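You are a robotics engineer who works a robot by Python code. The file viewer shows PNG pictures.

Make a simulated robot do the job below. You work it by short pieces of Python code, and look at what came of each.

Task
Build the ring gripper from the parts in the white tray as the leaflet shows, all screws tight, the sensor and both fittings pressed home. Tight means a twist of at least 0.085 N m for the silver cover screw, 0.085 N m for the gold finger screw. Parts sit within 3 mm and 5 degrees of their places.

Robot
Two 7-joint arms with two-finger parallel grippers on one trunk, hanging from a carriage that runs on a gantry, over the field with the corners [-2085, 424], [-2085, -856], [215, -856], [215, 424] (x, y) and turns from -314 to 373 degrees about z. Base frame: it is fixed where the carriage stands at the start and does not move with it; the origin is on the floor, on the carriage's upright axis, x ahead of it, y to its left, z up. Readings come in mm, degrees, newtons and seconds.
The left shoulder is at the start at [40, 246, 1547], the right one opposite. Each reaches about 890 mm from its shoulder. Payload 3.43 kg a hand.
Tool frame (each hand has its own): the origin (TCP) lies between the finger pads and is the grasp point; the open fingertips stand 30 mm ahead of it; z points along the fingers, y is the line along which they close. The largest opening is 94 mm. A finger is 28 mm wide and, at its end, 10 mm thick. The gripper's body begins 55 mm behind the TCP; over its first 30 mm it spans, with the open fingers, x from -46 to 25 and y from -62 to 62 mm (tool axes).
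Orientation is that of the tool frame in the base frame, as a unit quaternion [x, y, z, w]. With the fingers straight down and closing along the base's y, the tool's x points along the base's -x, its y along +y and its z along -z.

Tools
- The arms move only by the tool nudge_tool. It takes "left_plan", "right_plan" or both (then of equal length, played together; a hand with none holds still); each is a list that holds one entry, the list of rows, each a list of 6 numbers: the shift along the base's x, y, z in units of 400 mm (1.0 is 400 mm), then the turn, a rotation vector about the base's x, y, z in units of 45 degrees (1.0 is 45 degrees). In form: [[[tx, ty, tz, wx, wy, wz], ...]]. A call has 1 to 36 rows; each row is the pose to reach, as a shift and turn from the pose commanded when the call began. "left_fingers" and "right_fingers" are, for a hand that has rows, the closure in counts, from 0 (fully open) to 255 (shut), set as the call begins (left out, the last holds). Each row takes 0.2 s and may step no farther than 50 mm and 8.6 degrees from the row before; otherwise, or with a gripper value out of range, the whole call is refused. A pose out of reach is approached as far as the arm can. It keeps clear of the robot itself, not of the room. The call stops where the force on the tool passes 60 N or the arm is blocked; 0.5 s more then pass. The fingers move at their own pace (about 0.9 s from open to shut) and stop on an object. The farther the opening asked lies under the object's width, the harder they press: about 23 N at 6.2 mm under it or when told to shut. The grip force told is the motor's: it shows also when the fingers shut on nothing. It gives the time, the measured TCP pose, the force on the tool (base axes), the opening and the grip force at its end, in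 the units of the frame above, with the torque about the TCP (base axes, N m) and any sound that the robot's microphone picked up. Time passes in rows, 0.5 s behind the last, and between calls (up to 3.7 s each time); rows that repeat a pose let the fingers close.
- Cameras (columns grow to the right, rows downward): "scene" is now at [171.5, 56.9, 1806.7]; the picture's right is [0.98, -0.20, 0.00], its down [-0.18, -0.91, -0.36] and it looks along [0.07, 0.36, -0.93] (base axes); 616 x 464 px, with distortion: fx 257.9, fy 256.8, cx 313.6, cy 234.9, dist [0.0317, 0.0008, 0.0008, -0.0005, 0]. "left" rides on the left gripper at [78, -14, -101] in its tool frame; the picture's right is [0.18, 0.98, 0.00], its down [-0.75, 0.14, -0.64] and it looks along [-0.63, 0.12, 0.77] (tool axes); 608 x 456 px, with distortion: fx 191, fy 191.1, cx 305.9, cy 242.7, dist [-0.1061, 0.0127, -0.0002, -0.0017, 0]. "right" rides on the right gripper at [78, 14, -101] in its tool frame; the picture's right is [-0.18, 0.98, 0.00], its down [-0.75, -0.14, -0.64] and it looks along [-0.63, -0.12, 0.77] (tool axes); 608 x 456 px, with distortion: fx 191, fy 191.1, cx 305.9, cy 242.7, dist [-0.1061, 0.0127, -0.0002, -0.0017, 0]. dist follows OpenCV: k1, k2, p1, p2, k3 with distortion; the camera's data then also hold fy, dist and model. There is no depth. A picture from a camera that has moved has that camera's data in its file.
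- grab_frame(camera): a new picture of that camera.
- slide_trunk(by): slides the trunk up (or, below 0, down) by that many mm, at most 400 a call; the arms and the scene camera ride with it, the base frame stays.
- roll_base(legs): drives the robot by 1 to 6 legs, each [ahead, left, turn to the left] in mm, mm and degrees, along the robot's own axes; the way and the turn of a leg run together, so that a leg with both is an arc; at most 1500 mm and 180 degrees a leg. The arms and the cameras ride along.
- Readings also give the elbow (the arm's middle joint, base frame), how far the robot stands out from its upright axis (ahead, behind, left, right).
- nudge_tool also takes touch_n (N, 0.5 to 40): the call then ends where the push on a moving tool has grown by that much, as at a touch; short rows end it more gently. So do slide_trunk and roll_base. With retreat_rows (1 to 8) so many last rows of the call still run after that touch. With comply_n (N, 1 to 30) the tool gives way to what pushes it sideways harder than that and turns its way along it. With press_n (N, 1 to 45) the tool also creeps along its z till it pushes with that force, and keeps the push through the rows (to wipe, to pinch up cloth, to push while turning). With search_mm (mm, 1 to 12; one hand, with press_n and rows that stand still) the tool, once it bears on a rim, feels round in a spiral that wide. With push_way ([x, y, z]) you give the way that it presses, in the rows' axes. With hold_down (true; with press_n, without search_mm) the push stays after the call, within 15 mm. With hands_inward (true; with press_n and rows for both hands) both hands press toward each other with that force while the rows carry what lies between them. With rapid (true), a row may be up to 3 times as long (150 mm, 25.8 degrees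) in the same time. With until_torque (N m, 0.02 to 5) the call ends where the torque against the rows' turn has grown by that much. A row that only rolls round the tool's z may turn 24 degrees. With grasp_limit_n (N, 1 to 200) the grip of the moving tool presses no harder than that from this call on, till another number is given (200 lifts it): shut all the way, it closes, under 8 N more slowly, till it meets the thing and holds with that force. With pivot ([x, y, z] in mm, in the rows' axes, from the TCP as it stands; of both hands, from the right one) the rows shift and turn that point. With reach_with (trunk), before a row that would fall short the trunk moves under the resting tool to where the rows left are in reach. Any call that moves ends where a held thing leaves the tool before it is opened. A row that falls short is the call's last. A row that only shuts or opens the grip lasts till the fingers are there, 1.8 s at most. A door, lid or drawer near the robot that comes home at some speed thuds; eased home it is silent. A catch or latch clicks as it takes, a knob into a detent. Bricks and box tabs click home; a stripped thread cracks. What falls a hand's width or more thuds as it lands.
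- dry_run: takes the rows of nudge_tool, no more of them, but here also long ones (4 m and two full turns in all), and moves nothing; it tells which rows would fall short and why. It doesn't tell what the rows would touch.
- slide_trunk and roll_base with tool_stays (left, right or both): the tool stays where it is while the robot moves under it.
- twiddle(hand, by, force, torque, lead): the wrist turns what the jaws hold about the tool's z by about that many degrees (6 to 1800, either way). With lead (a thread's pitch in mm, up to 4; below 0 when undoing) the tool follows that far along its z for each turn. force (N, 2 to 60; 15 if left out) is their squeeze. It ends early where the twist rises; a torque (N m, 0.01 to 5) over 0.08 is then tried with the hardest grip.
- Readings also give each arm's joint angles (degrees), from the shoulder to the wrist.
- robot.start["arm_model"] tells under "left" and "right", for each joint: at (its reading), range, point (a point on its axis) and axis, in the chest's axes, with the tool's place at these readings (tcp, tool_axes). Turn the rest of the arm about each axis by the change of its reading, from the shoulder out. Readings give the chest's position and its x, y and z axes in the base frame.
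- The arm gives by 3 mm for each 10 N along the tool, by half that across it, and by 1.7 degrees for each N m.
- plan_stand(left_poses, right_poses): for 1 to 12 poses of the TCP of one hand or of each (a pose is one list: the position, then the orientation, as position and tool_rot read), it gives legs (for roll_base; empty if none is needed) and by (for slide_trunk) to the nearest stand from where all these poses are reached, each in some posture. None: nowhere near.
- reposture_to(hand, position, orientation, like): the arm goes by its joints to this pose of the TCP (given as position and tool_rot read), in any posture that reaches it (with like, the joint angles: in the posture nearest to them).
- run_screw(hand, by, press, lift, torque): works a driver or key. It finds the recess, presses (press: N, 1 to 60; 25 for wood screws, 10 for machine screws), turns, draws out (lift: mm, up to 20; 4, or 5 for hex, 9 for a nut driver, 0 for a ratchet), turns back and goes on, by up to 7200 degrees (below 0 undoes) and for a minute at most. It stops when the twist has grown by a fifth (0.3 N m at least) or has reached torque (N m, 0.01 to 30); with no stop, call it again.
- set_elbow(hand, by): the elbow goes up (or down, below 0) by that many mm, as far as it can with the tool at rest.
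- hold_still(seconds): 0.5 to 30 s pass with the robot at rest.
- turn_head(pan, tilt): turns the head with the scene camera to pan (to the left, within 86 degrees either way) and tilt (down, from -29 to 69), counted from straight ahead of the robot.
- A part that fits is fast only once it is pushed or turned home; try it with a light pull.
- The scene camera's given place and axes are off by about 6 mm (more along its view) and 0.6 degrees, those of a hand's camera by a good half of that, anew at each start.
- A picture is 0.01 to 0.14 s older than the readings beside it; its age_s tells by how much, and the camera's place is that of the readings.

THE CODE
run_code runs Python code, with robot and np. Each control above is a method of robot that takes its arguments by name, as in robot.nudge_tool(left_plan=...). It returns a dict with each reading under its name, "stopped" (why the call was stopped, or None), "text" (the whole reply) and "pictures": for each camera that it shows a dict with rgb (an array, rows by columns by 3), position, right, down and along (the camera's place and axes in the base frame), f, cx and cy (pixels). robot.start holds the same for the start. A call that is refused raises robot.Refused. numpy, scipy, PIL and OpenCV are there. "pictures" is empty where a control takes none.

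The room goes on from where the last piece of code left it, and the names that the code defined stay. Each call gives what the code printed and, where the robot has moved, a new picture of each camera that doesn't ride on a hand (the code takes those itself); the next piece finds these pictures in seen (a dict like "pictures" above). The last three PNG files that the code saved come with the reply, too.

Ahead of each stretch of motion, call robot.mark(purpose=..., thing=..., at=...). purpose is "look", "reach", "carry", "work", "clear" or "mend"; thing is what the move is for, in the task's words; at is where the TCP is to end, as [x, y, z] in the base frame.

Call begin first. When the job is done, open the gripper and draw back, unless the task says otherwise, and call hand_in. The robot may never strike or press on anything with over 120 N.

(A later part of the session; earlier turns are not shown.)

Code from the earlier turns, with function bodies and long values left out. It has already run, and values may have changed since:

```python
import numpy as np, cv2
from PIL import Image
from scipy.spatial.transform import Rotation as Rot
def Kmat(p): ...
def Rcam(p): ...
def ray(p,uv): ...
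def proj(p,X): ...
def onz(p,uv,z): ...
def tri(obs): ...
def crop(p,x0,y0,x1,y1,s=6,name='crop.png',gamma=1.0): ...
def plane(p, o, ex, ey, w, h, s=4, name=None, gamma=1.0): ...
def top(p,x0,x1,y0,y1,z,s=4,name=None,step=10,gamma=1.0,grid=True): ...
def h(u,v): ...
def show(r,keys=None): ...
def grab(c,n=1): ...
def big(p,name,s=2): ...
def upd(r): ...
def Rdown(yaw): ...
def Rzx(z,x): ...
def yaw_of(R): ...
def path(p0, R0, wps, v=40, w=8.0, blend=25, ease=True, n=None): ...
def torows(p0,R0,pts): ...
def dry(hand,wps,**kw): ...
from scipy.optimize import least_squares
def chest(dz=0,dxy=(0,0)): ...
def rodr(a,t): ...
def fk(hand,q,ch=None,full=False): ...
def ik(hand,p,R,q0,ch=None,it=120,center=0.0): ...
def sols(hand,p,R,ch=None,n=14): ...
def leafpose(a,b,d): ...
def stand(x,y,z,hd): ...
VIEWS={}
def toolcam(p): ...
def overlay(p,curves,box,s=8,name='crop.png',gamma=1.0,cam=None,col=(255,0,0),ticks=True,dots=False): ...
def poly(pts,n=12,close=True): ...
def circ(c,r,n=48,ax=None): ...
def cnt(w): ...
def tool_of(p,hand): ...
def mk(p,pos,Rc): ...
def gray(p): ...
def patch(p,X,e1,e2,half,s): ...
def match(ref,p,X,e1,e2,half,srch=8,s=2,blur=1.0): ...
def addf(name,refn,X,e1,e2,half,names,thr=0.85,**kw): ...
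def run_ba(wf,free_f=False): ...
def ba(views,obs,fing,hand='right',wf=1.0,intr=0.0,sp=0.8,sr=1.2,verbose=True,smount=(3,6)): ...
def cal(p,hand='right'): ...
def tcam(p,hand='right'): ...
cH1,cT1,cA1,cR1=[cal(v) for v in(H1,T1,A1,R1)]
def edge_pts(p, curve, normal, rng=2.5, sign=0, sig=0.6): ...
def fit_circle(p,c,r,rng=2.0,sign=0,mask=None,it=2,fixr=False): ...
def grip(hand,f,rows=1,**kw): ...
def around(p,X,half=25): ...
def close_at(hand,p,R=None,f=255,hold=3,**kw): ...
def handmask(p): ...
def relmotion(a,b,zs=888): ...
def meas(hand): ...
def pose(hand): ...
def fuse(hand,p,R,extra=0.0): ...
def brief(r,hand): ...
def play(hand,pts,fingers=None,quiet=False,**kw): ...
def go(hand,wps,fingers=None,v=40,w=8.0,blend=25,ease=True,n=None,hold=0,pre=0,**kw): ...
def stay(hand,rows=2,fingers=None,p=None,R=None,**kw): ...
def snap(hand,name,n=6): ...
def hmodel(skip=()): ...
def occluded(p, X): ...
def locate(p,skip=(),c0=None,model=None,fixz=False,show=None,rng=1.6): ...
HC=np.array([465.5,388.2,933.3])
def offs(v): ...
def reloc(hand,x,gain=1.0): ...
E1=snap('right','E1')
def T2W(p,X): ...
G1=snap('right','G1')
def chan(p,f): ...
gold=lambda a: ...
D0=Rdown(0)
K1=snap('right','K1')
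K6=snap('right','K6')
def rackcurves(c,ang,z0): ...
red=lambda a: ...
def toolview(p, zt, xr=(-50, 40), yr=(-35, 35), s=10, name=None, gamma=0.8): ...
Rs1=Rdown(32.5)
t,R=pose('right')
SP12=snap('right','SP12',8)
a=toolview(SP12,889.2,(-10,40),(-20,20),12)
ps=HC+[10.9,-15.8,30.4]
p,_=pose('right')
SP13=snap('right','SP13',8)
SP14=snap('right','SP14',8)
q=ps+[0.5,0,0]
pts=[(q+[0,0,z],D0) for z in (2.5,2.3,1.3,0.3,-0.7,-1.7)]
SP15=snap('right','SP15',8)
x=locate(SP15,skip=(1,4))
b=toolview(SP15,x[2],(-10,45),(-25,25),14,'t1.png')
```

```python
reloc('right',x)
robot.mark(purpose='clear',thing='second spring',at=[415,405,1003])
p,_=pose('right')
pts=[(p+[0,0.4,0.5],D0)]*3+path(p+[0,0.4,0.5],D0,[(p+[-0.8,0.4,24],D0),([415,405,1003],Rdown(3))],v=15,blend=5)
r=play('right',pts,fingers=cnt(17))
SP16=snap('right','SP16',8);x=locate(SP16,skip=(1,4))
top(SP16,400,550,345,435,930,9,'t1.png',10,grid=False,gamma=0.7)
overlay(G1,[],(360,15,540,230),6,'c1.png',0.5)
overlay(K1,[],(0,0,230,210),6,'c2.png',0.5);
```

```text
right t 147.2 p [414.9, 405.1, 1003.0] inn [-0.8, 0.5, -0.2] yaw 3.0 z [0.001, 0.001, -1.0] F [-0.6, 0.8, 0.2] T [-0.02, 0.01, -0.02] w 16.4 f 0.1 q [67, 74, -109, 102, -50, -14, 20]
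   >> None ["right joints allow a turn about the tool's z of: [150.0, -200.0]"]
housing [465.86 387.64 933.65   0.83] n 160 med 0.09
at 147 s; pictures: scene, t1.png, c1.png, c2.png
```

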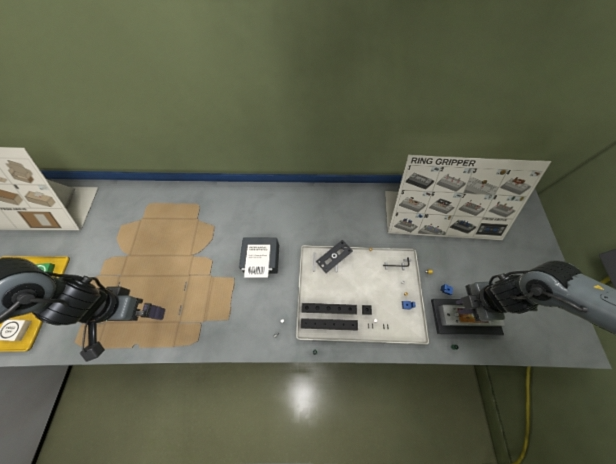

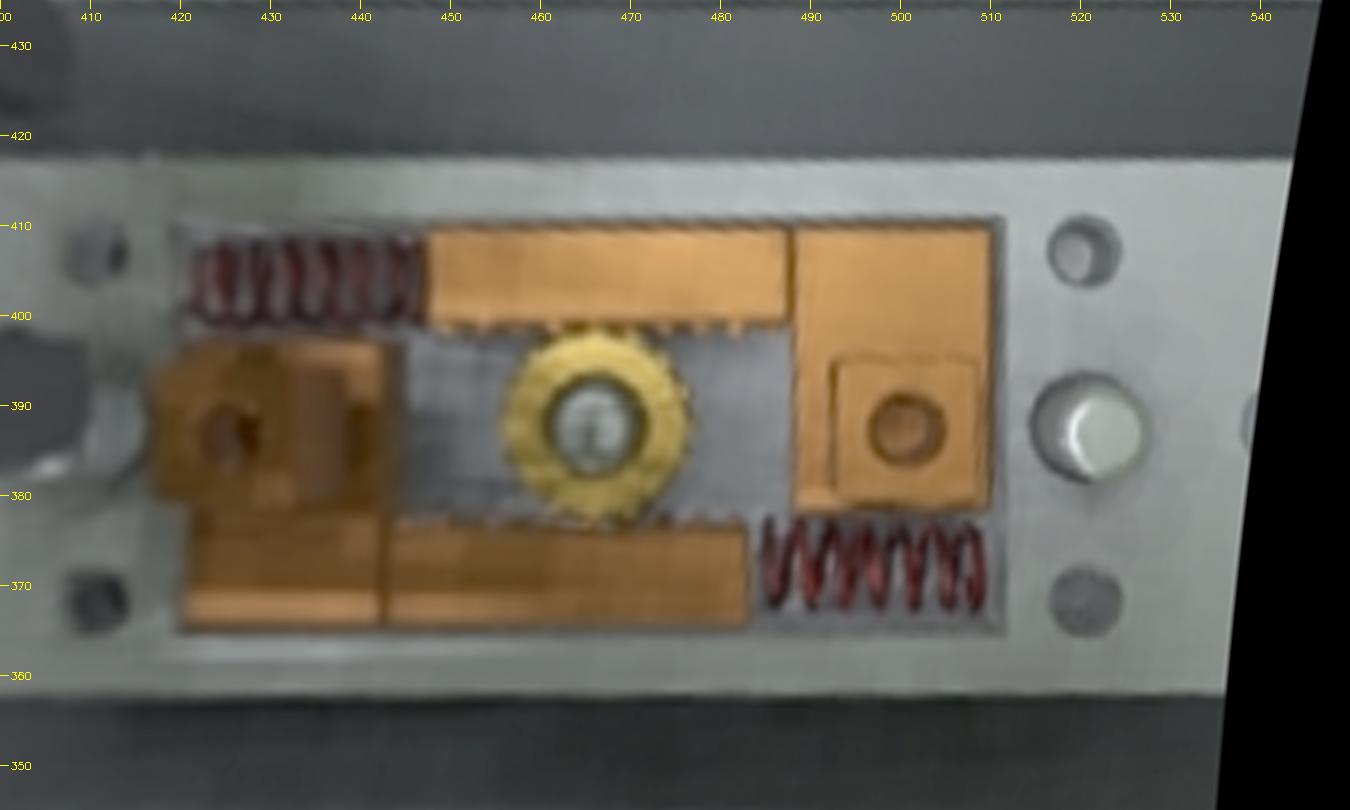

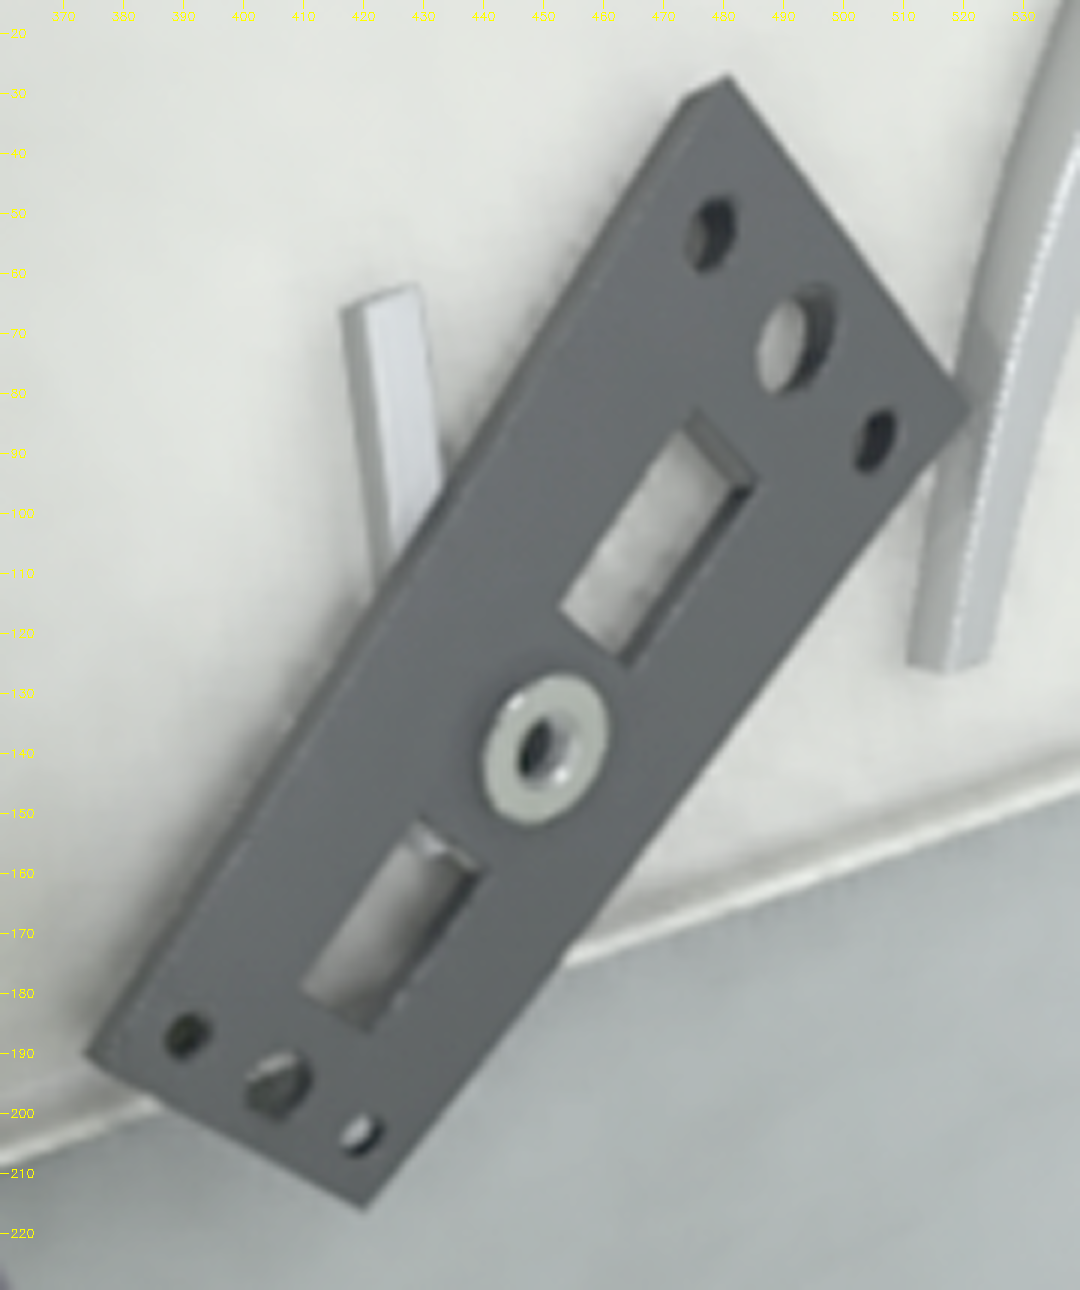

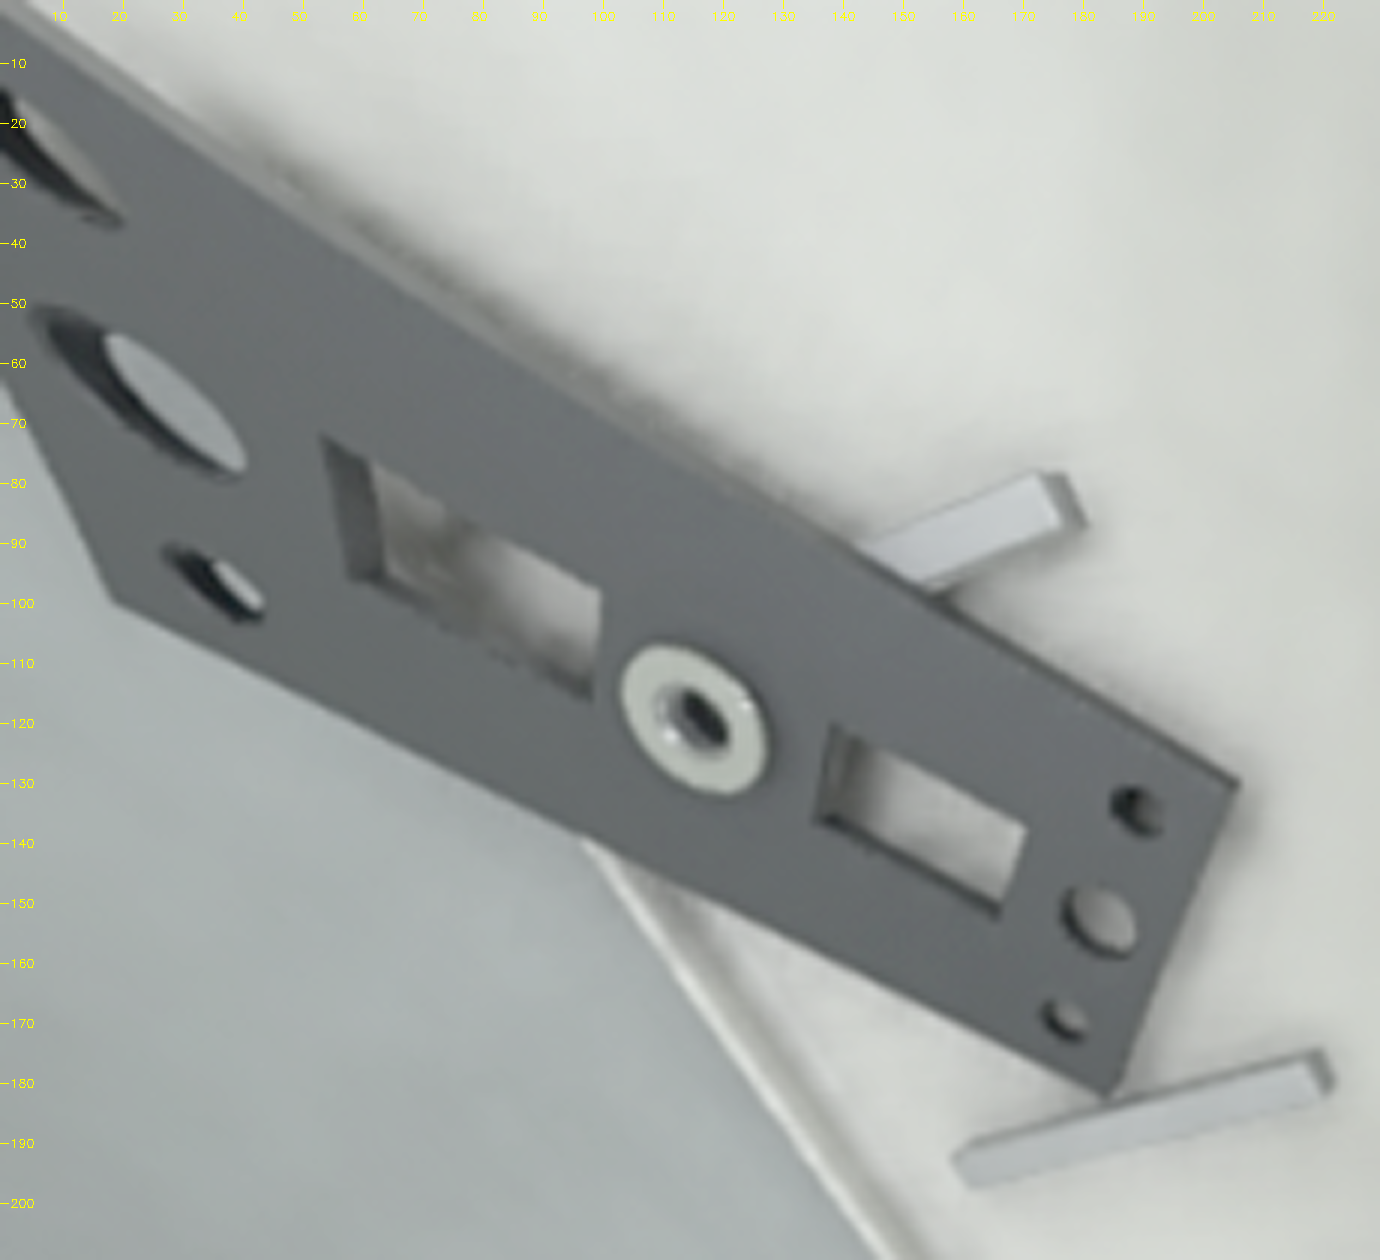

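```python
reloc('right',x,0.7)
pts={'A':[(G1,(480.9,27.0)),(K1,(206.3,130))],'B':[(G1,(521.3,82.5)),(K1,(184.3,182.7))],'C':[(G1,(420.3,216.2)),(K1,(18.3,100))],'boss':[(G1,(450.2,139.3)),(K1,(114.6,119.3))],
'pinL':[(G1,(492,70.9)),(K1,(182.6,153.0))],'pinR':[(G1,(405.8,195.5)),(K1,(22.5,65))],'sA':[(G1,(478,53.5)),(K1,(189,134.7))],'sB':[(G1,(505.3,87.8)),(K1,(176.9,169.4))],'sC':[(G1,(419.5,203.4)),(K1,(35.2,96.8))],
'w1':[(G1,(475.3,82.7)),(K1,(170.6,137.4))],'w2':[(G1,(485.5,95.3)),(K1,(166.2,152.8))],'w3':[(G1,(463.3,126.3)),(K1,(134.9,136.5))],'rail0':[(G1,(424.5,63.7)),(K1,(174,82.5))]}
CV={}
for k,o in pts.items():
    CV[k],e=tri(o);print(k,CV[k],e)
Q=np.array([CV[k] for k in('A','B','C','pinL','pinR','sA','sB','sC','w1','w2','w3')]);c=Q.mean(0);n=np.linalg.svd(Q-c)[2][2];n*=np.sign(n[2]);print(n,np.degrees(np.arccos(n[2])),(Q-c)@n)
u=CV['C']-CV['B'];print(np.linalg.norm(u),np.linalg.norm(CV['A']-CV['B']));u-=n*(u@n);u/=np.linalg.norm(u);v=np.cross(n,u);cc=(CV['A']+CV['C'])/2;print(cc,u,v)
for k in CV: print(k,np.array([u,v,n])@(CV[k]-cc))
a=plane(G1,cc-80*u+45*v,u,-v,160,90,8,None,0.5);b=plane(K1,cc-80*u+45*v,u,-v,160,90,8,None,0.5)
Image.fromarray(np.vstack([a,b])).save('t1.png')
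```

```text
A [  9.74 528.27 890.45] [array([-0.8, -0.7]), array([-0.5,  0.6])]
B [-26.24 573.71 888.56] [array([0.2, 0.2]), array([ 0.1, -0.2])]
C [ 72.31 654.24 902.96] [array([0.5, 0.5]), array([ 0.9, -0.5])]
boss [ 40.93 590.99 901.57] [array([0.5, 0.5]), array([ 0.4, -0.5])]
pinL [ -0.5  557.09 890.93] [array([0.5, 0.4]), array([ 0.3, -0.4])]
pinR [ 83.3  624.88 903.86] [array([0.7, 0.7]), array([ 1. , -0.8])]
sA [ 11.24 542.53 892.12] [array([0.5, 0.4]), array([ 0.3, -0.4])]
sB [-12.36 572.12 890.16] [array([0.1, 0.1]), array([ 0.1, -0.1])]
sC [ 71.36 639.92 902.3 ] [array([0.8, 0.8]), array([ 1.1, -0.9])]
w1 [ 13.92 559.57 892.65] [array([0., 0.]), array([ 0., -0.])]
w2 [  4.08 571.9  891.1 ] [array([0.5, 0.4]), array([ 0.3, -0.4])]
w3 [ 25.   588.09 894.77] [array([1. , 0.8]), array([ 0.7, -0.9])]
rail0 [ 48.25 535.65 890.07] [array([0.6, 0.5]), array([ 0.4, -0.6])]
[-0.12 -0.04  0.99] 7.171345817559835 [-0.46  0.27 -0.17  0.17  0.5   0.49  0.27 -0.18  0.06 -0.75 -0.21]
128.0796809008392 57.99960837174599
[ 41.03 591.25 896.7 ] [0.77 0.63 0.12] [-0.63  0.78 -0.05]
A [-64.37 -29.    -0.14]
B [-63.7   29.     0.59]
C [64.37 29.    0.14]
boss [ 0.32 -0.38  4.85]
pinL [-54.08  -0.19   0.49]
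pinR [54.48 -0.75  0.81]
sA [-54.06 -18.93   0.81]
sB [-53.84  18.96   0.58]
sC [54.57 18.5   0.14]
w1 [-41.23  -7.4    0.38]
w2 [-41.23   8.43  -0.44]
w3 [-14.54   7.7    0.1 ]
rail0 [-30.16 -47.42  -5.39]
at 147 s; pictures: t1.png
```

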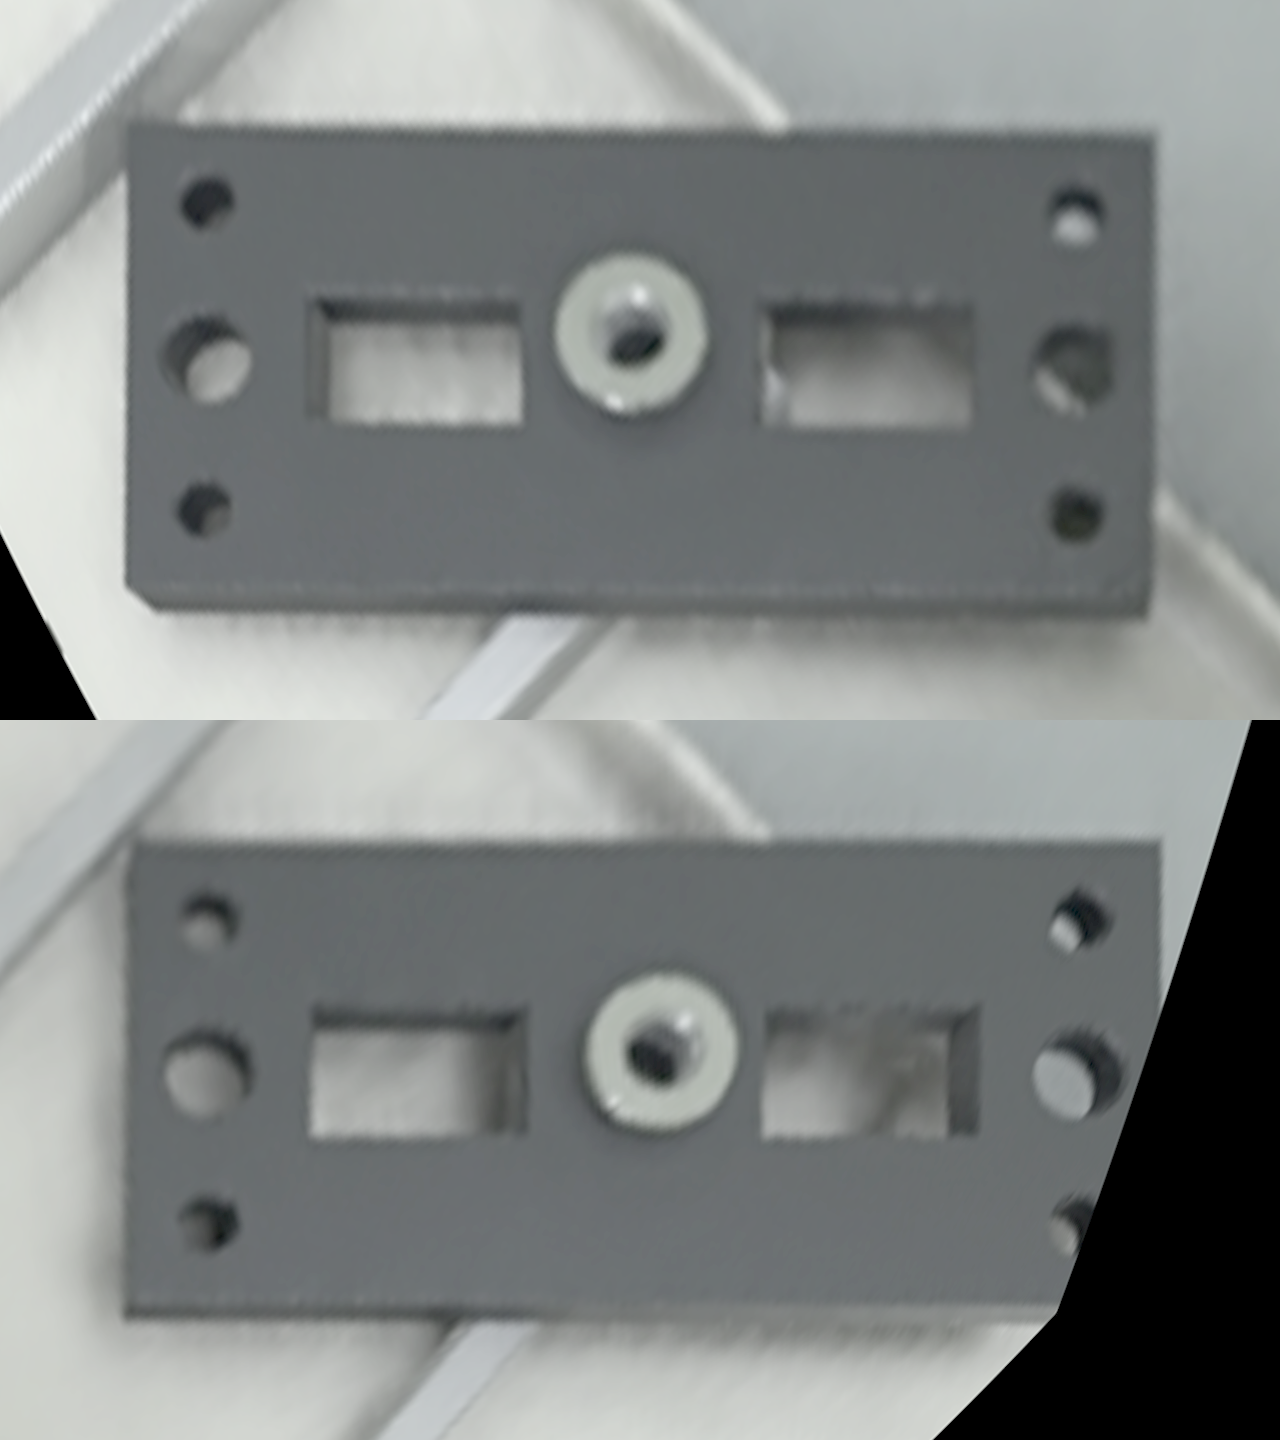

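```python
def covermodel():
    P_,N_=[],[]
    t=np.linspace(0,2*np.pi,20,endpoint=False);n=np.c_[np.cos(t),np.sin(t),0*t]
    for x_,y_,r_ in[(-54,0,5.5),(54,0,5.5),(-54,19,3.3),(54,19,3.3),(-54,-19,3.3),(54,-19,3.3)]: P_.append([x_,y_,0]+r_*n);N_.append(n)
    def seg(a,b,nn,k): P_.append(np.linspace([*a,0],[*b,0],k));N_.append(np.tile([*nn,0],(k,1)))
    for s in(1,-1):
        seg((-62,29*s),(62,29*s),(0,s),60);seg((64*s,-27),(64*s,27),(s,0),28)
        seg((41.6*s,-6),(41.6*s,6),(s,0),8);seg((14.6*s,-6),(14.6*s,6),(s,0),8)
        for q in(1,-1): seg((17*s,8.1*q),(39*s,8.1*q),(0,q),12)
    return np.concatenate(P_),np.concatenate(N_).astype(float)
def fit6(views,M,N,c,R,rng=1.5,it=4,wmin=2.0,prior=0.0):
    c=np.array(c,float);R0_=R
    for k in range(it):
        data=[]
        for p in views:
            Xw=c+R.apply(M);Q,w,ok=edge_pts(p,Xw,R.apply(N),rng if k<2 else 0.9);ok&=(w>wmin)&~occluded(p,Xw)
            data.append((p['position'],np.atleast_2d(ray(p,proj(p,Q[ok]))),M[ok],N[ok],np.sqrt(np.clip(w[ok]/15,0,1))))
        def res(y):
            Rr=Rot.from_rotvec(y[3:]*1e-3)*R;cc_=c+y[:3];out=[(Rr*R0_.inv()).as_rotvec()*1e3*prior]
            for o,d,m,n,w in data:
                ol=Rr.inv().apply(o-cc_);dl=Rr.inv().apply(d);Y=ol+dl*((m[:,2]-ol[2])/dl[:,2])[:,None];out.append(((Y-m)*n).sum(1)*w)
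            return np.concatenate(out)
        s=least_squares(res,np.zeros(6),loss='cauchy',f_scale=0.2);c=c+s.x[:3];R=Rot.from_rotvec(s.x[3:]*1e-3)*R
    print('fit',c,'n',R.as_matrix()[:,2].round(3).tolist(),'yaw %.2f'%yaw_of(R),len(s.fun),'med %.2f'%np.median(np.abs(s.fun)))
    return c,R
CM,CN=covermodel()
Rc=Rot.from_matrix(np.stack([u,v,n],1))
for vs in([G1],[K1],[G1,K1]): cc2,Rc2=fit6(vs,CM,CN,cc+n*0.3,Rc)
# thickness from the lower corner in G1
for th in(4,5,6): print(th,proj(G1,cc2+Rc2.apply([-64,-29,-th])),'seen (473.3,30.8)')
print('rim',tri([(K1,h(340,469)),(K6,h(344,549)),(E1,h(1146,398))]))
Rcv=Rzx(-Rc2.as_matrix()[:,2],Rc2.as_matrix()[:,0])
pc=cc2+Rc2.apply([-8,0,30-4.3])
robot.mark(purpose='reach',thing='cover',at=pc.tolist())
wps=[(pc+Rc2.apply([0,0,75]),Rcv),(pc+Rc2.apply([0,0,30]),Rcv)]
dry('right',wps+[(pc,Rcv)])
```

```text
fit [ 41.85 590.72 897.82] n [-0.117, -0.039, 0.992] yaw 38.78 360 med 0.11
fit [ 40.35 590.48 898.69] n [-0.129, -0.03, 0.991] yaw 39.08 323 med 0.13
fit [ 41.69 590.89 897.59] n [-0.116, -0.038, 0.993] yaw 38.82 500 med 0.16
4 [475.23  29.03] seen (473.3,30.8)
5 [473.93  29.66] seen (473.3,30.8)
6 [472.65  30.27] seen (473.3,30.8)
rim (array([-76.04, 627.24, 891.77]), [array([ 0.2, -0.6]), array([-0.2,  1.4]), array([-1.8, -0.1])])
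15 rows: every row is in reach
at 147 s; pictures: scene
```

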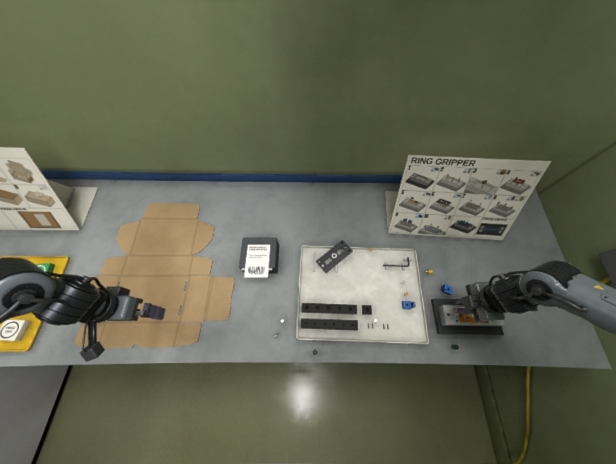

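```python
pc=cc2+Rc2.apply([-10,0,30-4.8])
r=go('right',[(pc+Rc2.apply([0,0,75]),Rcv),(pc+Rc2.apply([0,0,25]),Rcv)],fingers=cnt(65),hold=1)
CO1=snap('right','CO1',8)
cc3,Rc3=fit6([CO1],CM,CN,cc2,Rc2,rng=2.0,prior=0.1)
overlay(CO1,[q for q in cc3+Rc3.apply(CM)],(220,70,400,290),6,'c1.png',0.5)
print(CO1['R'].inv().apply(cc3-CO1['t']),(CO1['R'].inv()*Rc3*Rot.from_rotvec([np.pi,0,0])).as_rotvec(degrees=True))
```

```text
right t 150.5 p [28.6, 582.9, 947.1] inn [1.1, 0.4, 1.8] yaw 38.7 z [0.116, 0.036, -0.993] F [0.2, -0.2, 1.0] T [0.01, -0.01, 0.01] w 65.1 f 0.1 q [66, 0, -111, 48, -63, -10, 13]
   >> None ["right joints allow a turn about the tool's z of: [310.0, -210.0]"]
fit [ 41.13 591.68 898.1 ] n [-0.122, -0.04, 0.992] yaw 39.00 355 med 0.15
[ 9.59 -1.21 50.4 ] [-0.08  0.42 -0.23]
at 150 s; pictures: scene, c1.png
```

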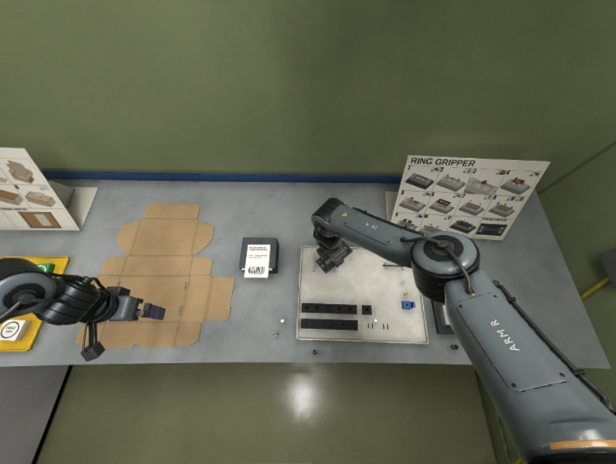

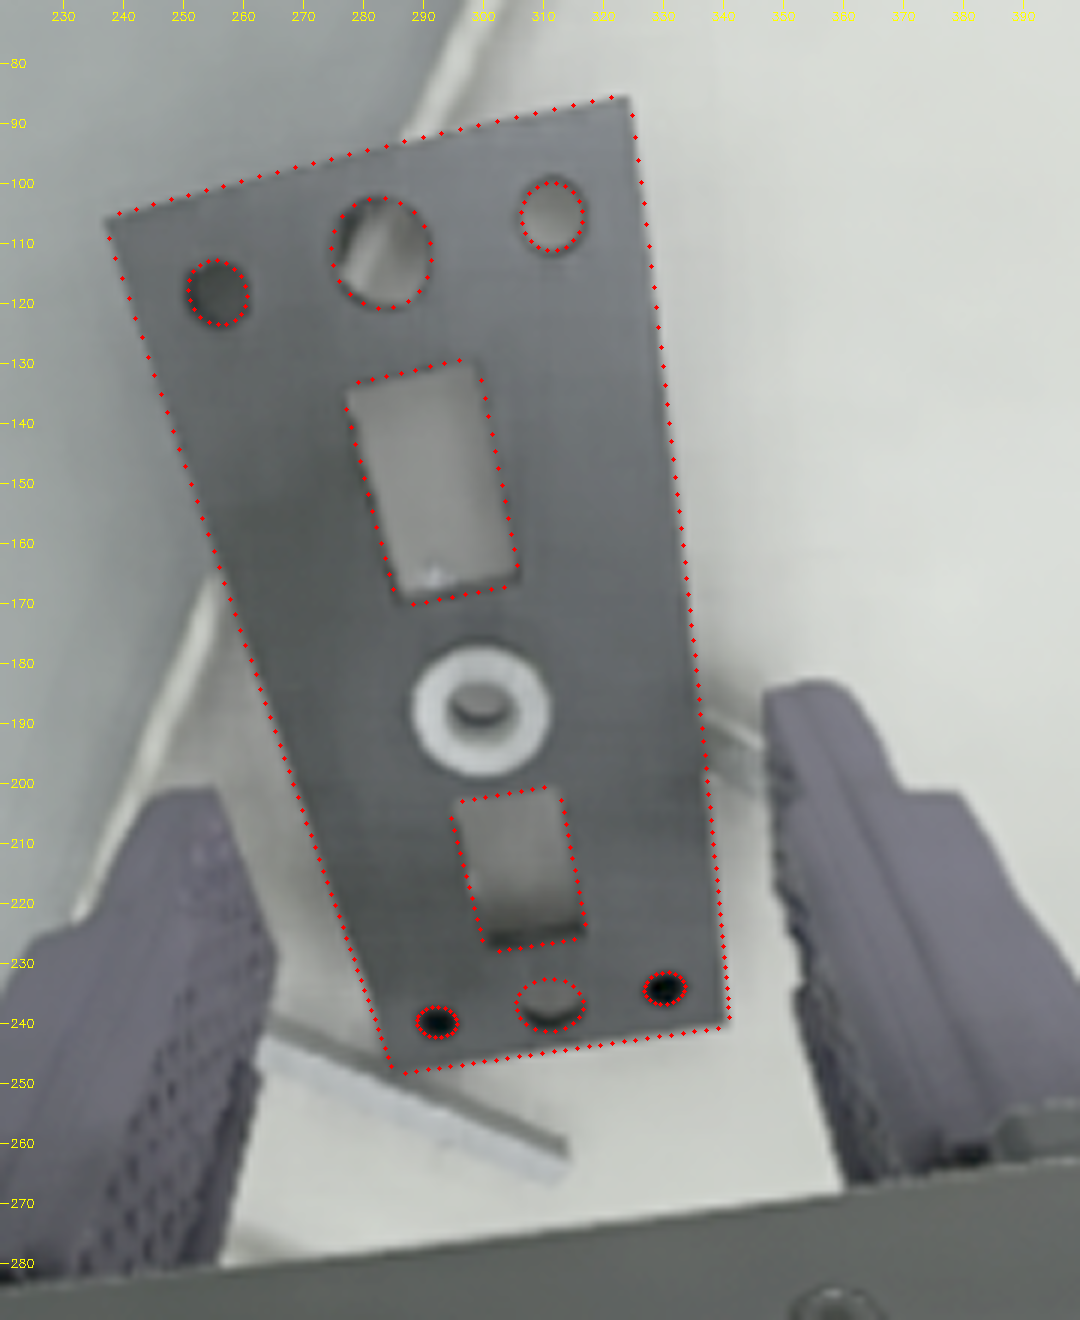

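```python
Rcv=Rzx(-(Rc3.as_matrix()[:,2]+Rc2.as_matrix()[:,2]),Rc3.as_matrix()[:,0])
pc=cc3+Rc3.apply([-10,0,25.0])
r=go('right',[(pc,Rcv)],v=4,touch_n=3)
CO2=snap('right','CO2',8)
cc4,Rc4=fit6([CO2],CM,CN,cc3,Rc3,rng=1.5,prior=0.1)
def intool(p,c,R): return p['R'].inv().apply(c-p['t']),p['R'].inv()*R
cT,RT=intool(CO2,cc4,Rc4);print(cT,(RT*Rot.from_rotvec([np.pi,0,0])).as_rotvec(degrees=True))
overlay(CO2,[q for q in cc4+Rc4.apply(CM)],(220,70,400,290),6,'c1.png',0.5);
```

```text
right t 152.6 p [30.6, 584.9, 925.1] inn [0.9, 1.4, 0.1] yaw 39.0 z [0.12, 0.038, -0.992] F [-0.7, -0.2, 1.8] T [0.02, 0.0, -0.02] w 65.0 f 0.1 q [63, -3, -113, 40, -60, -9, 9]
   >> stopped in row 8 (right hand): the force on the tool changed by as much as was asked; the commanded pose now lies on the row's line, as far along as the tool got ["right joints allow a turn about the tool's z of: [300.0, -200.0]", "stopped in row 8 (right hand): the force on the tool changed by as much as was asked; the commanded pose now lies on the row's line, as far along as the tool got"]
fit [ 41.04 590.25 898.79] n [-0.122, -0.039, 0.992] yaw 38.77 306 med 0.15
[ 8.31  1.17 27.56] [-0.06  0.11  0.24]
at 153 s; pictures: scene, c1.png
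```

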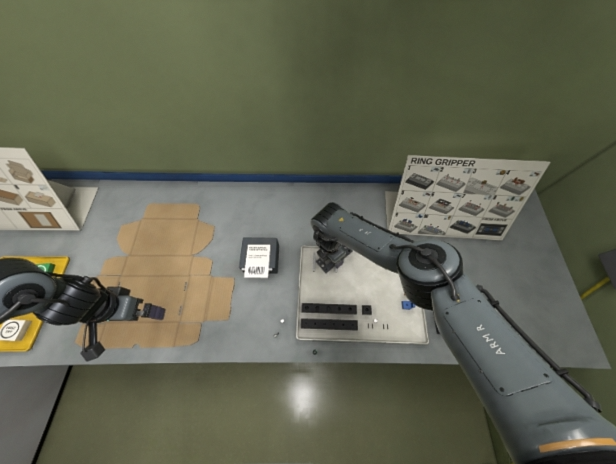

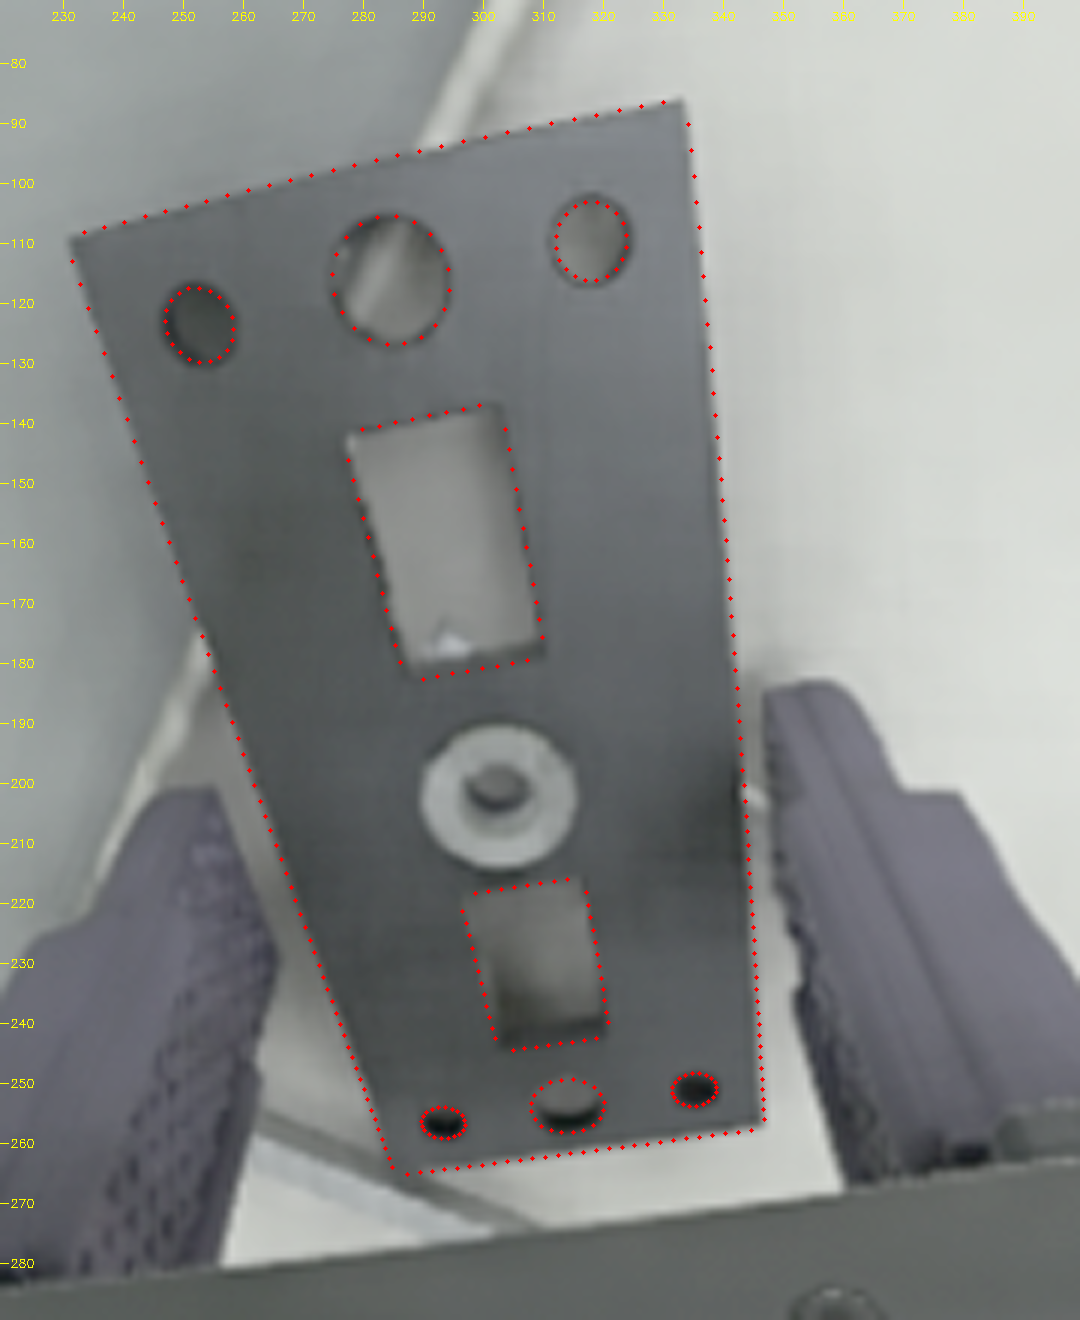

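```python
t,R=pose('right')
pts=[(t+R.apply([dx,1.1*min(1,-dx/4),dz]),R) for dx,dz in[(-2,-0.5),(-4.5,-0.5),(-6,-0.3),(-6,0.5),(-6,1.3),(-6,2.0),(-6,2.6)]]
r=play('right',pts,fingers=cnt(61.5),touch_n=3)
CO3=snap('right','CO3',8)
cc4,Rc4=fit6([CO3],CM,CN,cc4,Rc4,rng=2,prior=0.1)
cT,RT=intool(CO3,cc4,Rc4);print(cT,(RT*Rot.from_rotvec([np.pi,0,0])).as_rotvec(degrees=True))
overlay(CO3,[q for q in cc4+Rc4.apply(CM)],(220,70,400,290),6,'c1.png',0.5);
```

```text
right t 154.4 p [26.5, 579.2, 920.2] inn [0.6, 0.1, -0.8] yaw 39.0 z [0.12, 0.038, -0.992] F [0.5, -0.6, 0.5] T [-0.04, 0.0, 0.0] w 62.2 f 0.1 q [63, -4, -112, 40, -60, -10, 10]
   >> None ["right joints allow a turn about the tool's z of: [300.0, -200.0]"]
fit [ 41.74 590.61 897.01] n [-0.122, -0.038, 0.992] yaw 38.82 316 med 0.16
[16.16 -0.42 25.23] [-0.05  0.08  0.21]
at 154 s; pictures: scene, c1.png
```

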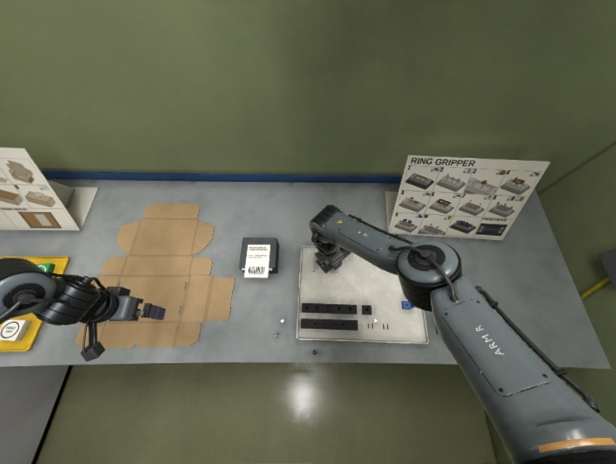

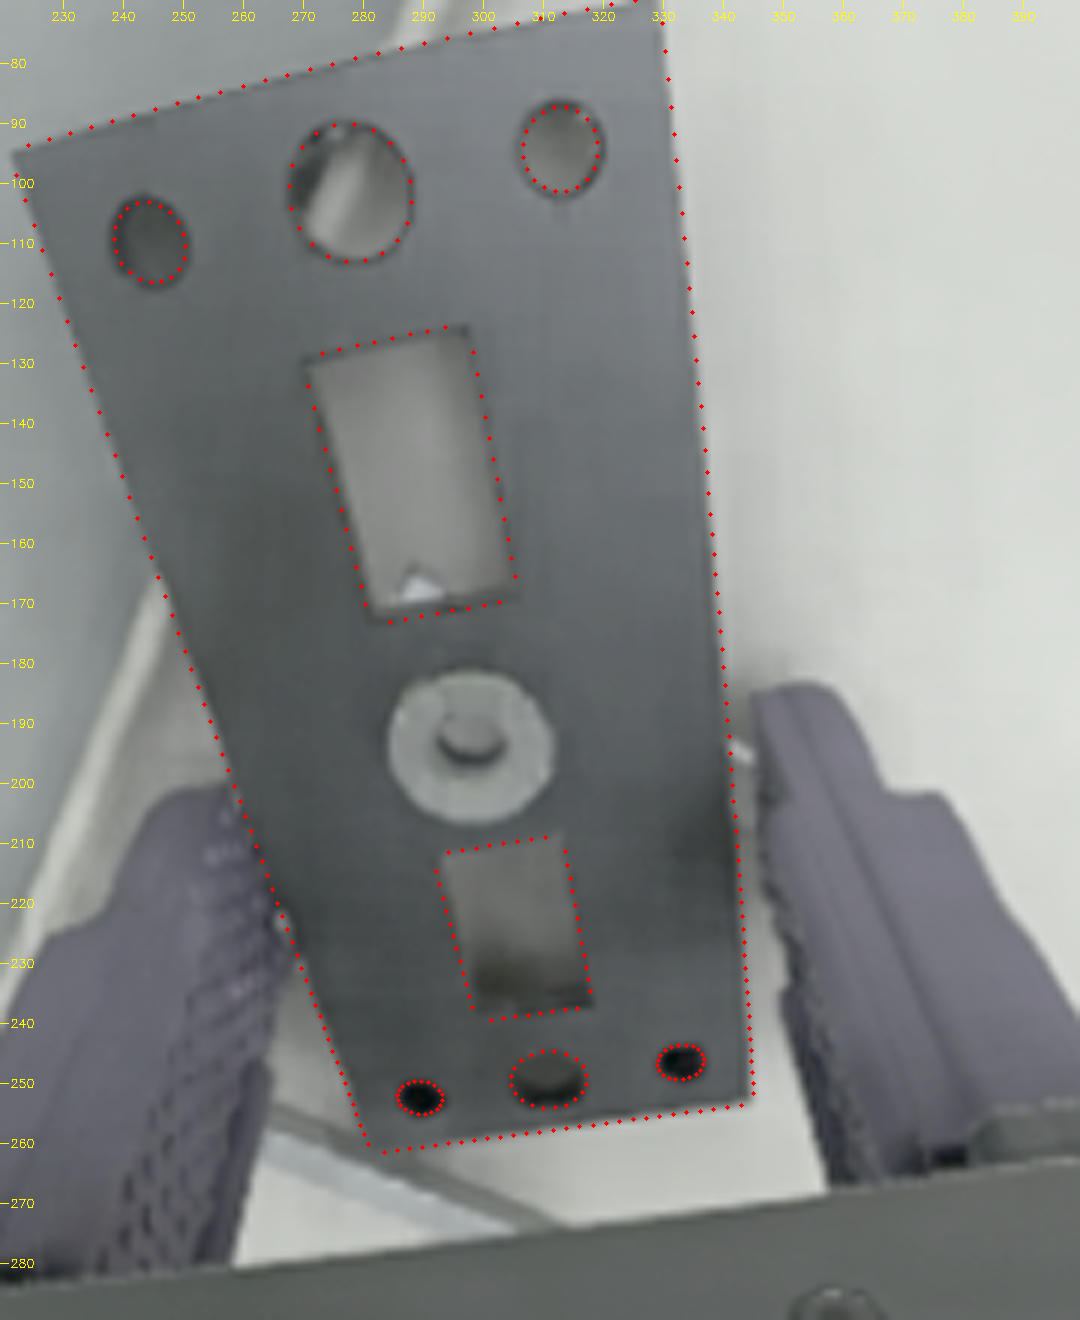

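```python
r=stay('right',2,255)
pcv=HC+[-16,0,31]
robot.mark(purpose='carry',thing='cover',at=pcv.tolist())
t,R=pose('right')
r=go('right',[(t+[0,0,30],R)],v=12)
CO4=snap('right','CO4',8)
c_,R_c=fit6([CO4],CM,CN,CO4['t']+CO4['R'].apply(cT),CO4['R']*RT,rng=2,prior=0.02)
cT,RT=intool(CO4,c_,R_c);print(cT,(RT*Rot.from_rotvec([np.pi,0,0])).as_rotvec(degrees=True))
overlay(CO4,[q for q in c_+R_c.apply(CM)],(210,60,400,290),6,'c1.png',0.5);
```

```text
right t 155.6 p [26.9, 579.0, 920.7] inn [0.8, -0.4, 1.0] yaw 39.0 z [0.119, 0.038, -0.992] F [-0.9, 0.6, -0.7] T [-0.03, 0.03, -0.04] w 57.5 f 23.3 q [63, -3, -112, 41, -60, -10, 10]
   >> None ["right joints allow a turn about the tool's z of: [300.0, -200.0]"]
right t 156.9 p [26.7, 578.9, 950.9] inn [-0.6, -0.3, 0.7] yaw 39.0 z [0.118, 0.038, -0.992] F [-1.0, -0.2, -0.7] T [-0.02, 0.03, 0.04] w 57.5 f 23.1 q [66, 0, -110, 49, -64, -12, 13]
   >> None ["right joints allow a turn about the tool's z of: [310.0, -210.0]"]
fit [ 42.13 589.95 927.56] n [-0.122, -0.033, 0.992] yaw 38.93 299 med 0.12
[16.13 -0.02 25.39] [-0.35  0.    0.09]
at 157 s; pictures: scene, c1.png
```

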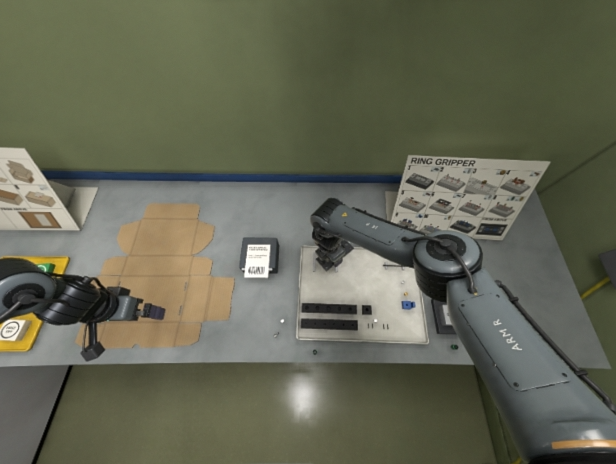

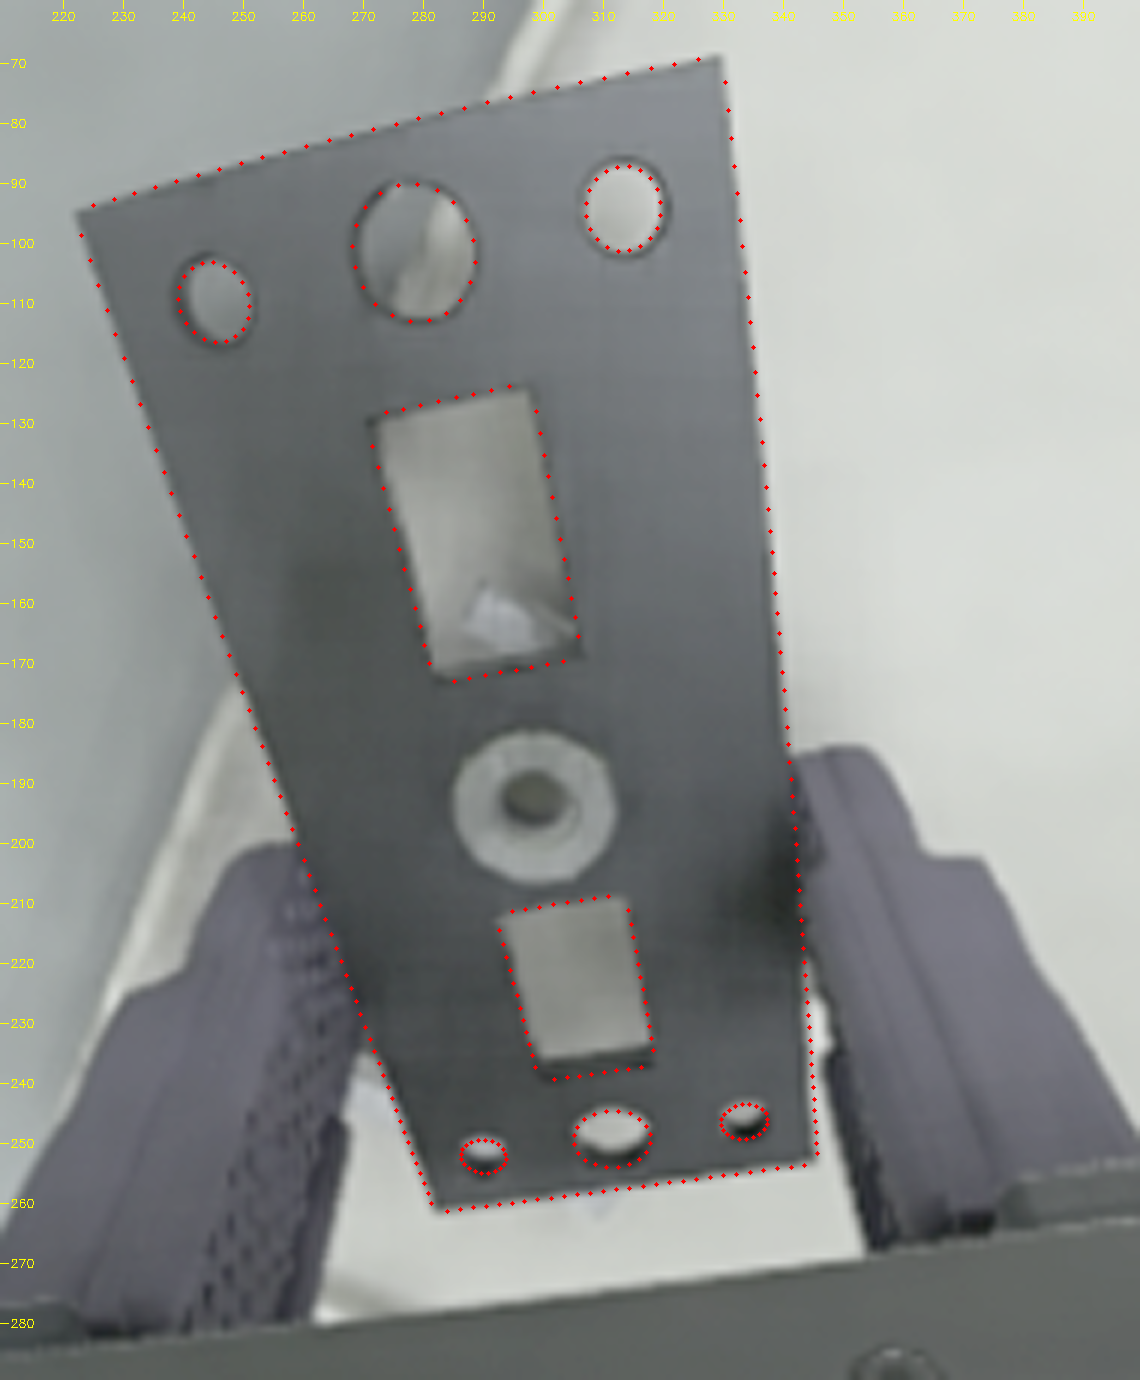

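```python
def located(p,**kw):
    x=locate(p,**kw); return mk(p,p['position']-(x[:3]-HC),Rcam(p))|{'t':p['t']-(x[:3]-HC)}
LV={n:located(VIEWS[n],skip=(1,4)) for n in('K8','K12','B1','K3')};LV['H1']=located(cH1|{'w':94})
c1,e=tri([(LV['K8'],h(709,186)),(LV['K12'],h(418,55)),(LV['B1'],h(360,302)),(LV['H1'],h(298,145))]);print(c1-HC,e)
c2,e=tri([(LV['K8'],h(447,246)),(LV['K3'],h(383,49)),(LV['H1'],h(408,370))]);print(c2-HC,e)
c3,e=tri([(LV['B1'],h(837,206)),(LV['H1'],h(775,14)),(LV['K3'],h(722,457))]);print(c3-HC,e)
r=go('right',[([pcv[0],pcv[1],1005],D0),([pcv[0],pcv[1],985.5],D0)],v=30,w=5,blend=15,hold=2)
CO5=snap('right','CO5',8);big(CO5,'right.png')
c_,R_c=fit6([CO5],CM,CN,CO5['t']+CO5['R'].apply(cT),CO5['R']*RT,rng=1.5,prior=0.02)
cT,RT=intool(CO5,c_,R_c);print(cT,(RT*Rot.from_rotvec([np.pi,0,0])).as_rotvec(degrees=True))
```

```text
housing [464.8  389.21 934.14   0.18] n 124 med 0.10
housing [465.67 387.88 933.88  -3.12] n 165 med 0.07
housing [465.24 388.36 933.59  -0.85] n 213 med 0.13
housing [465.44 388.29 933.43   0.5 ] n 162 med 0.07
housing [465.86 387.93 933.03   0.36] n 323 med 0.08
[ 99.18 -54.26 -34.15] [array([-0.2, -0. ]), array([-0.8,  0. ]), array([-0.2, -0.3]), array([ 0.3, -0.6])]
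[ 99.11  54.29 -33.87] [array([ 0.1, -0.2]), array([-0.6,  0.5]), array([-0.2, -0.3])]
[-99.99 -54.58 -34.38] [array([ 0.1, -0.5]), array([-0.4, -0.3]), array([-0.5,  0.2])]
right t 161.1 p [449.6, 388.2, 985.4] inn [0.2, -0.0, -0.2] yaw -0.1 z [0.0, -0.001, -1.0] F [0.6, -0.3, -1.0] T [0.02, -0.02, 0.01] w 57.5 f 22.6 q [61, 76, -107, 97, -46, -12, 17]
   >> None ["right joints allow a turn about the tool's z of: [150.0, -190.0]"]
fit [465.79 388.17 960.43] n [0.0, 0.009, 1.0] yaw -0.19 293 med 0.18
[16.18 -0.02 24.98] [-0.44 -0.02  0.13]
at 161 s; pictures: scene, right.png
```

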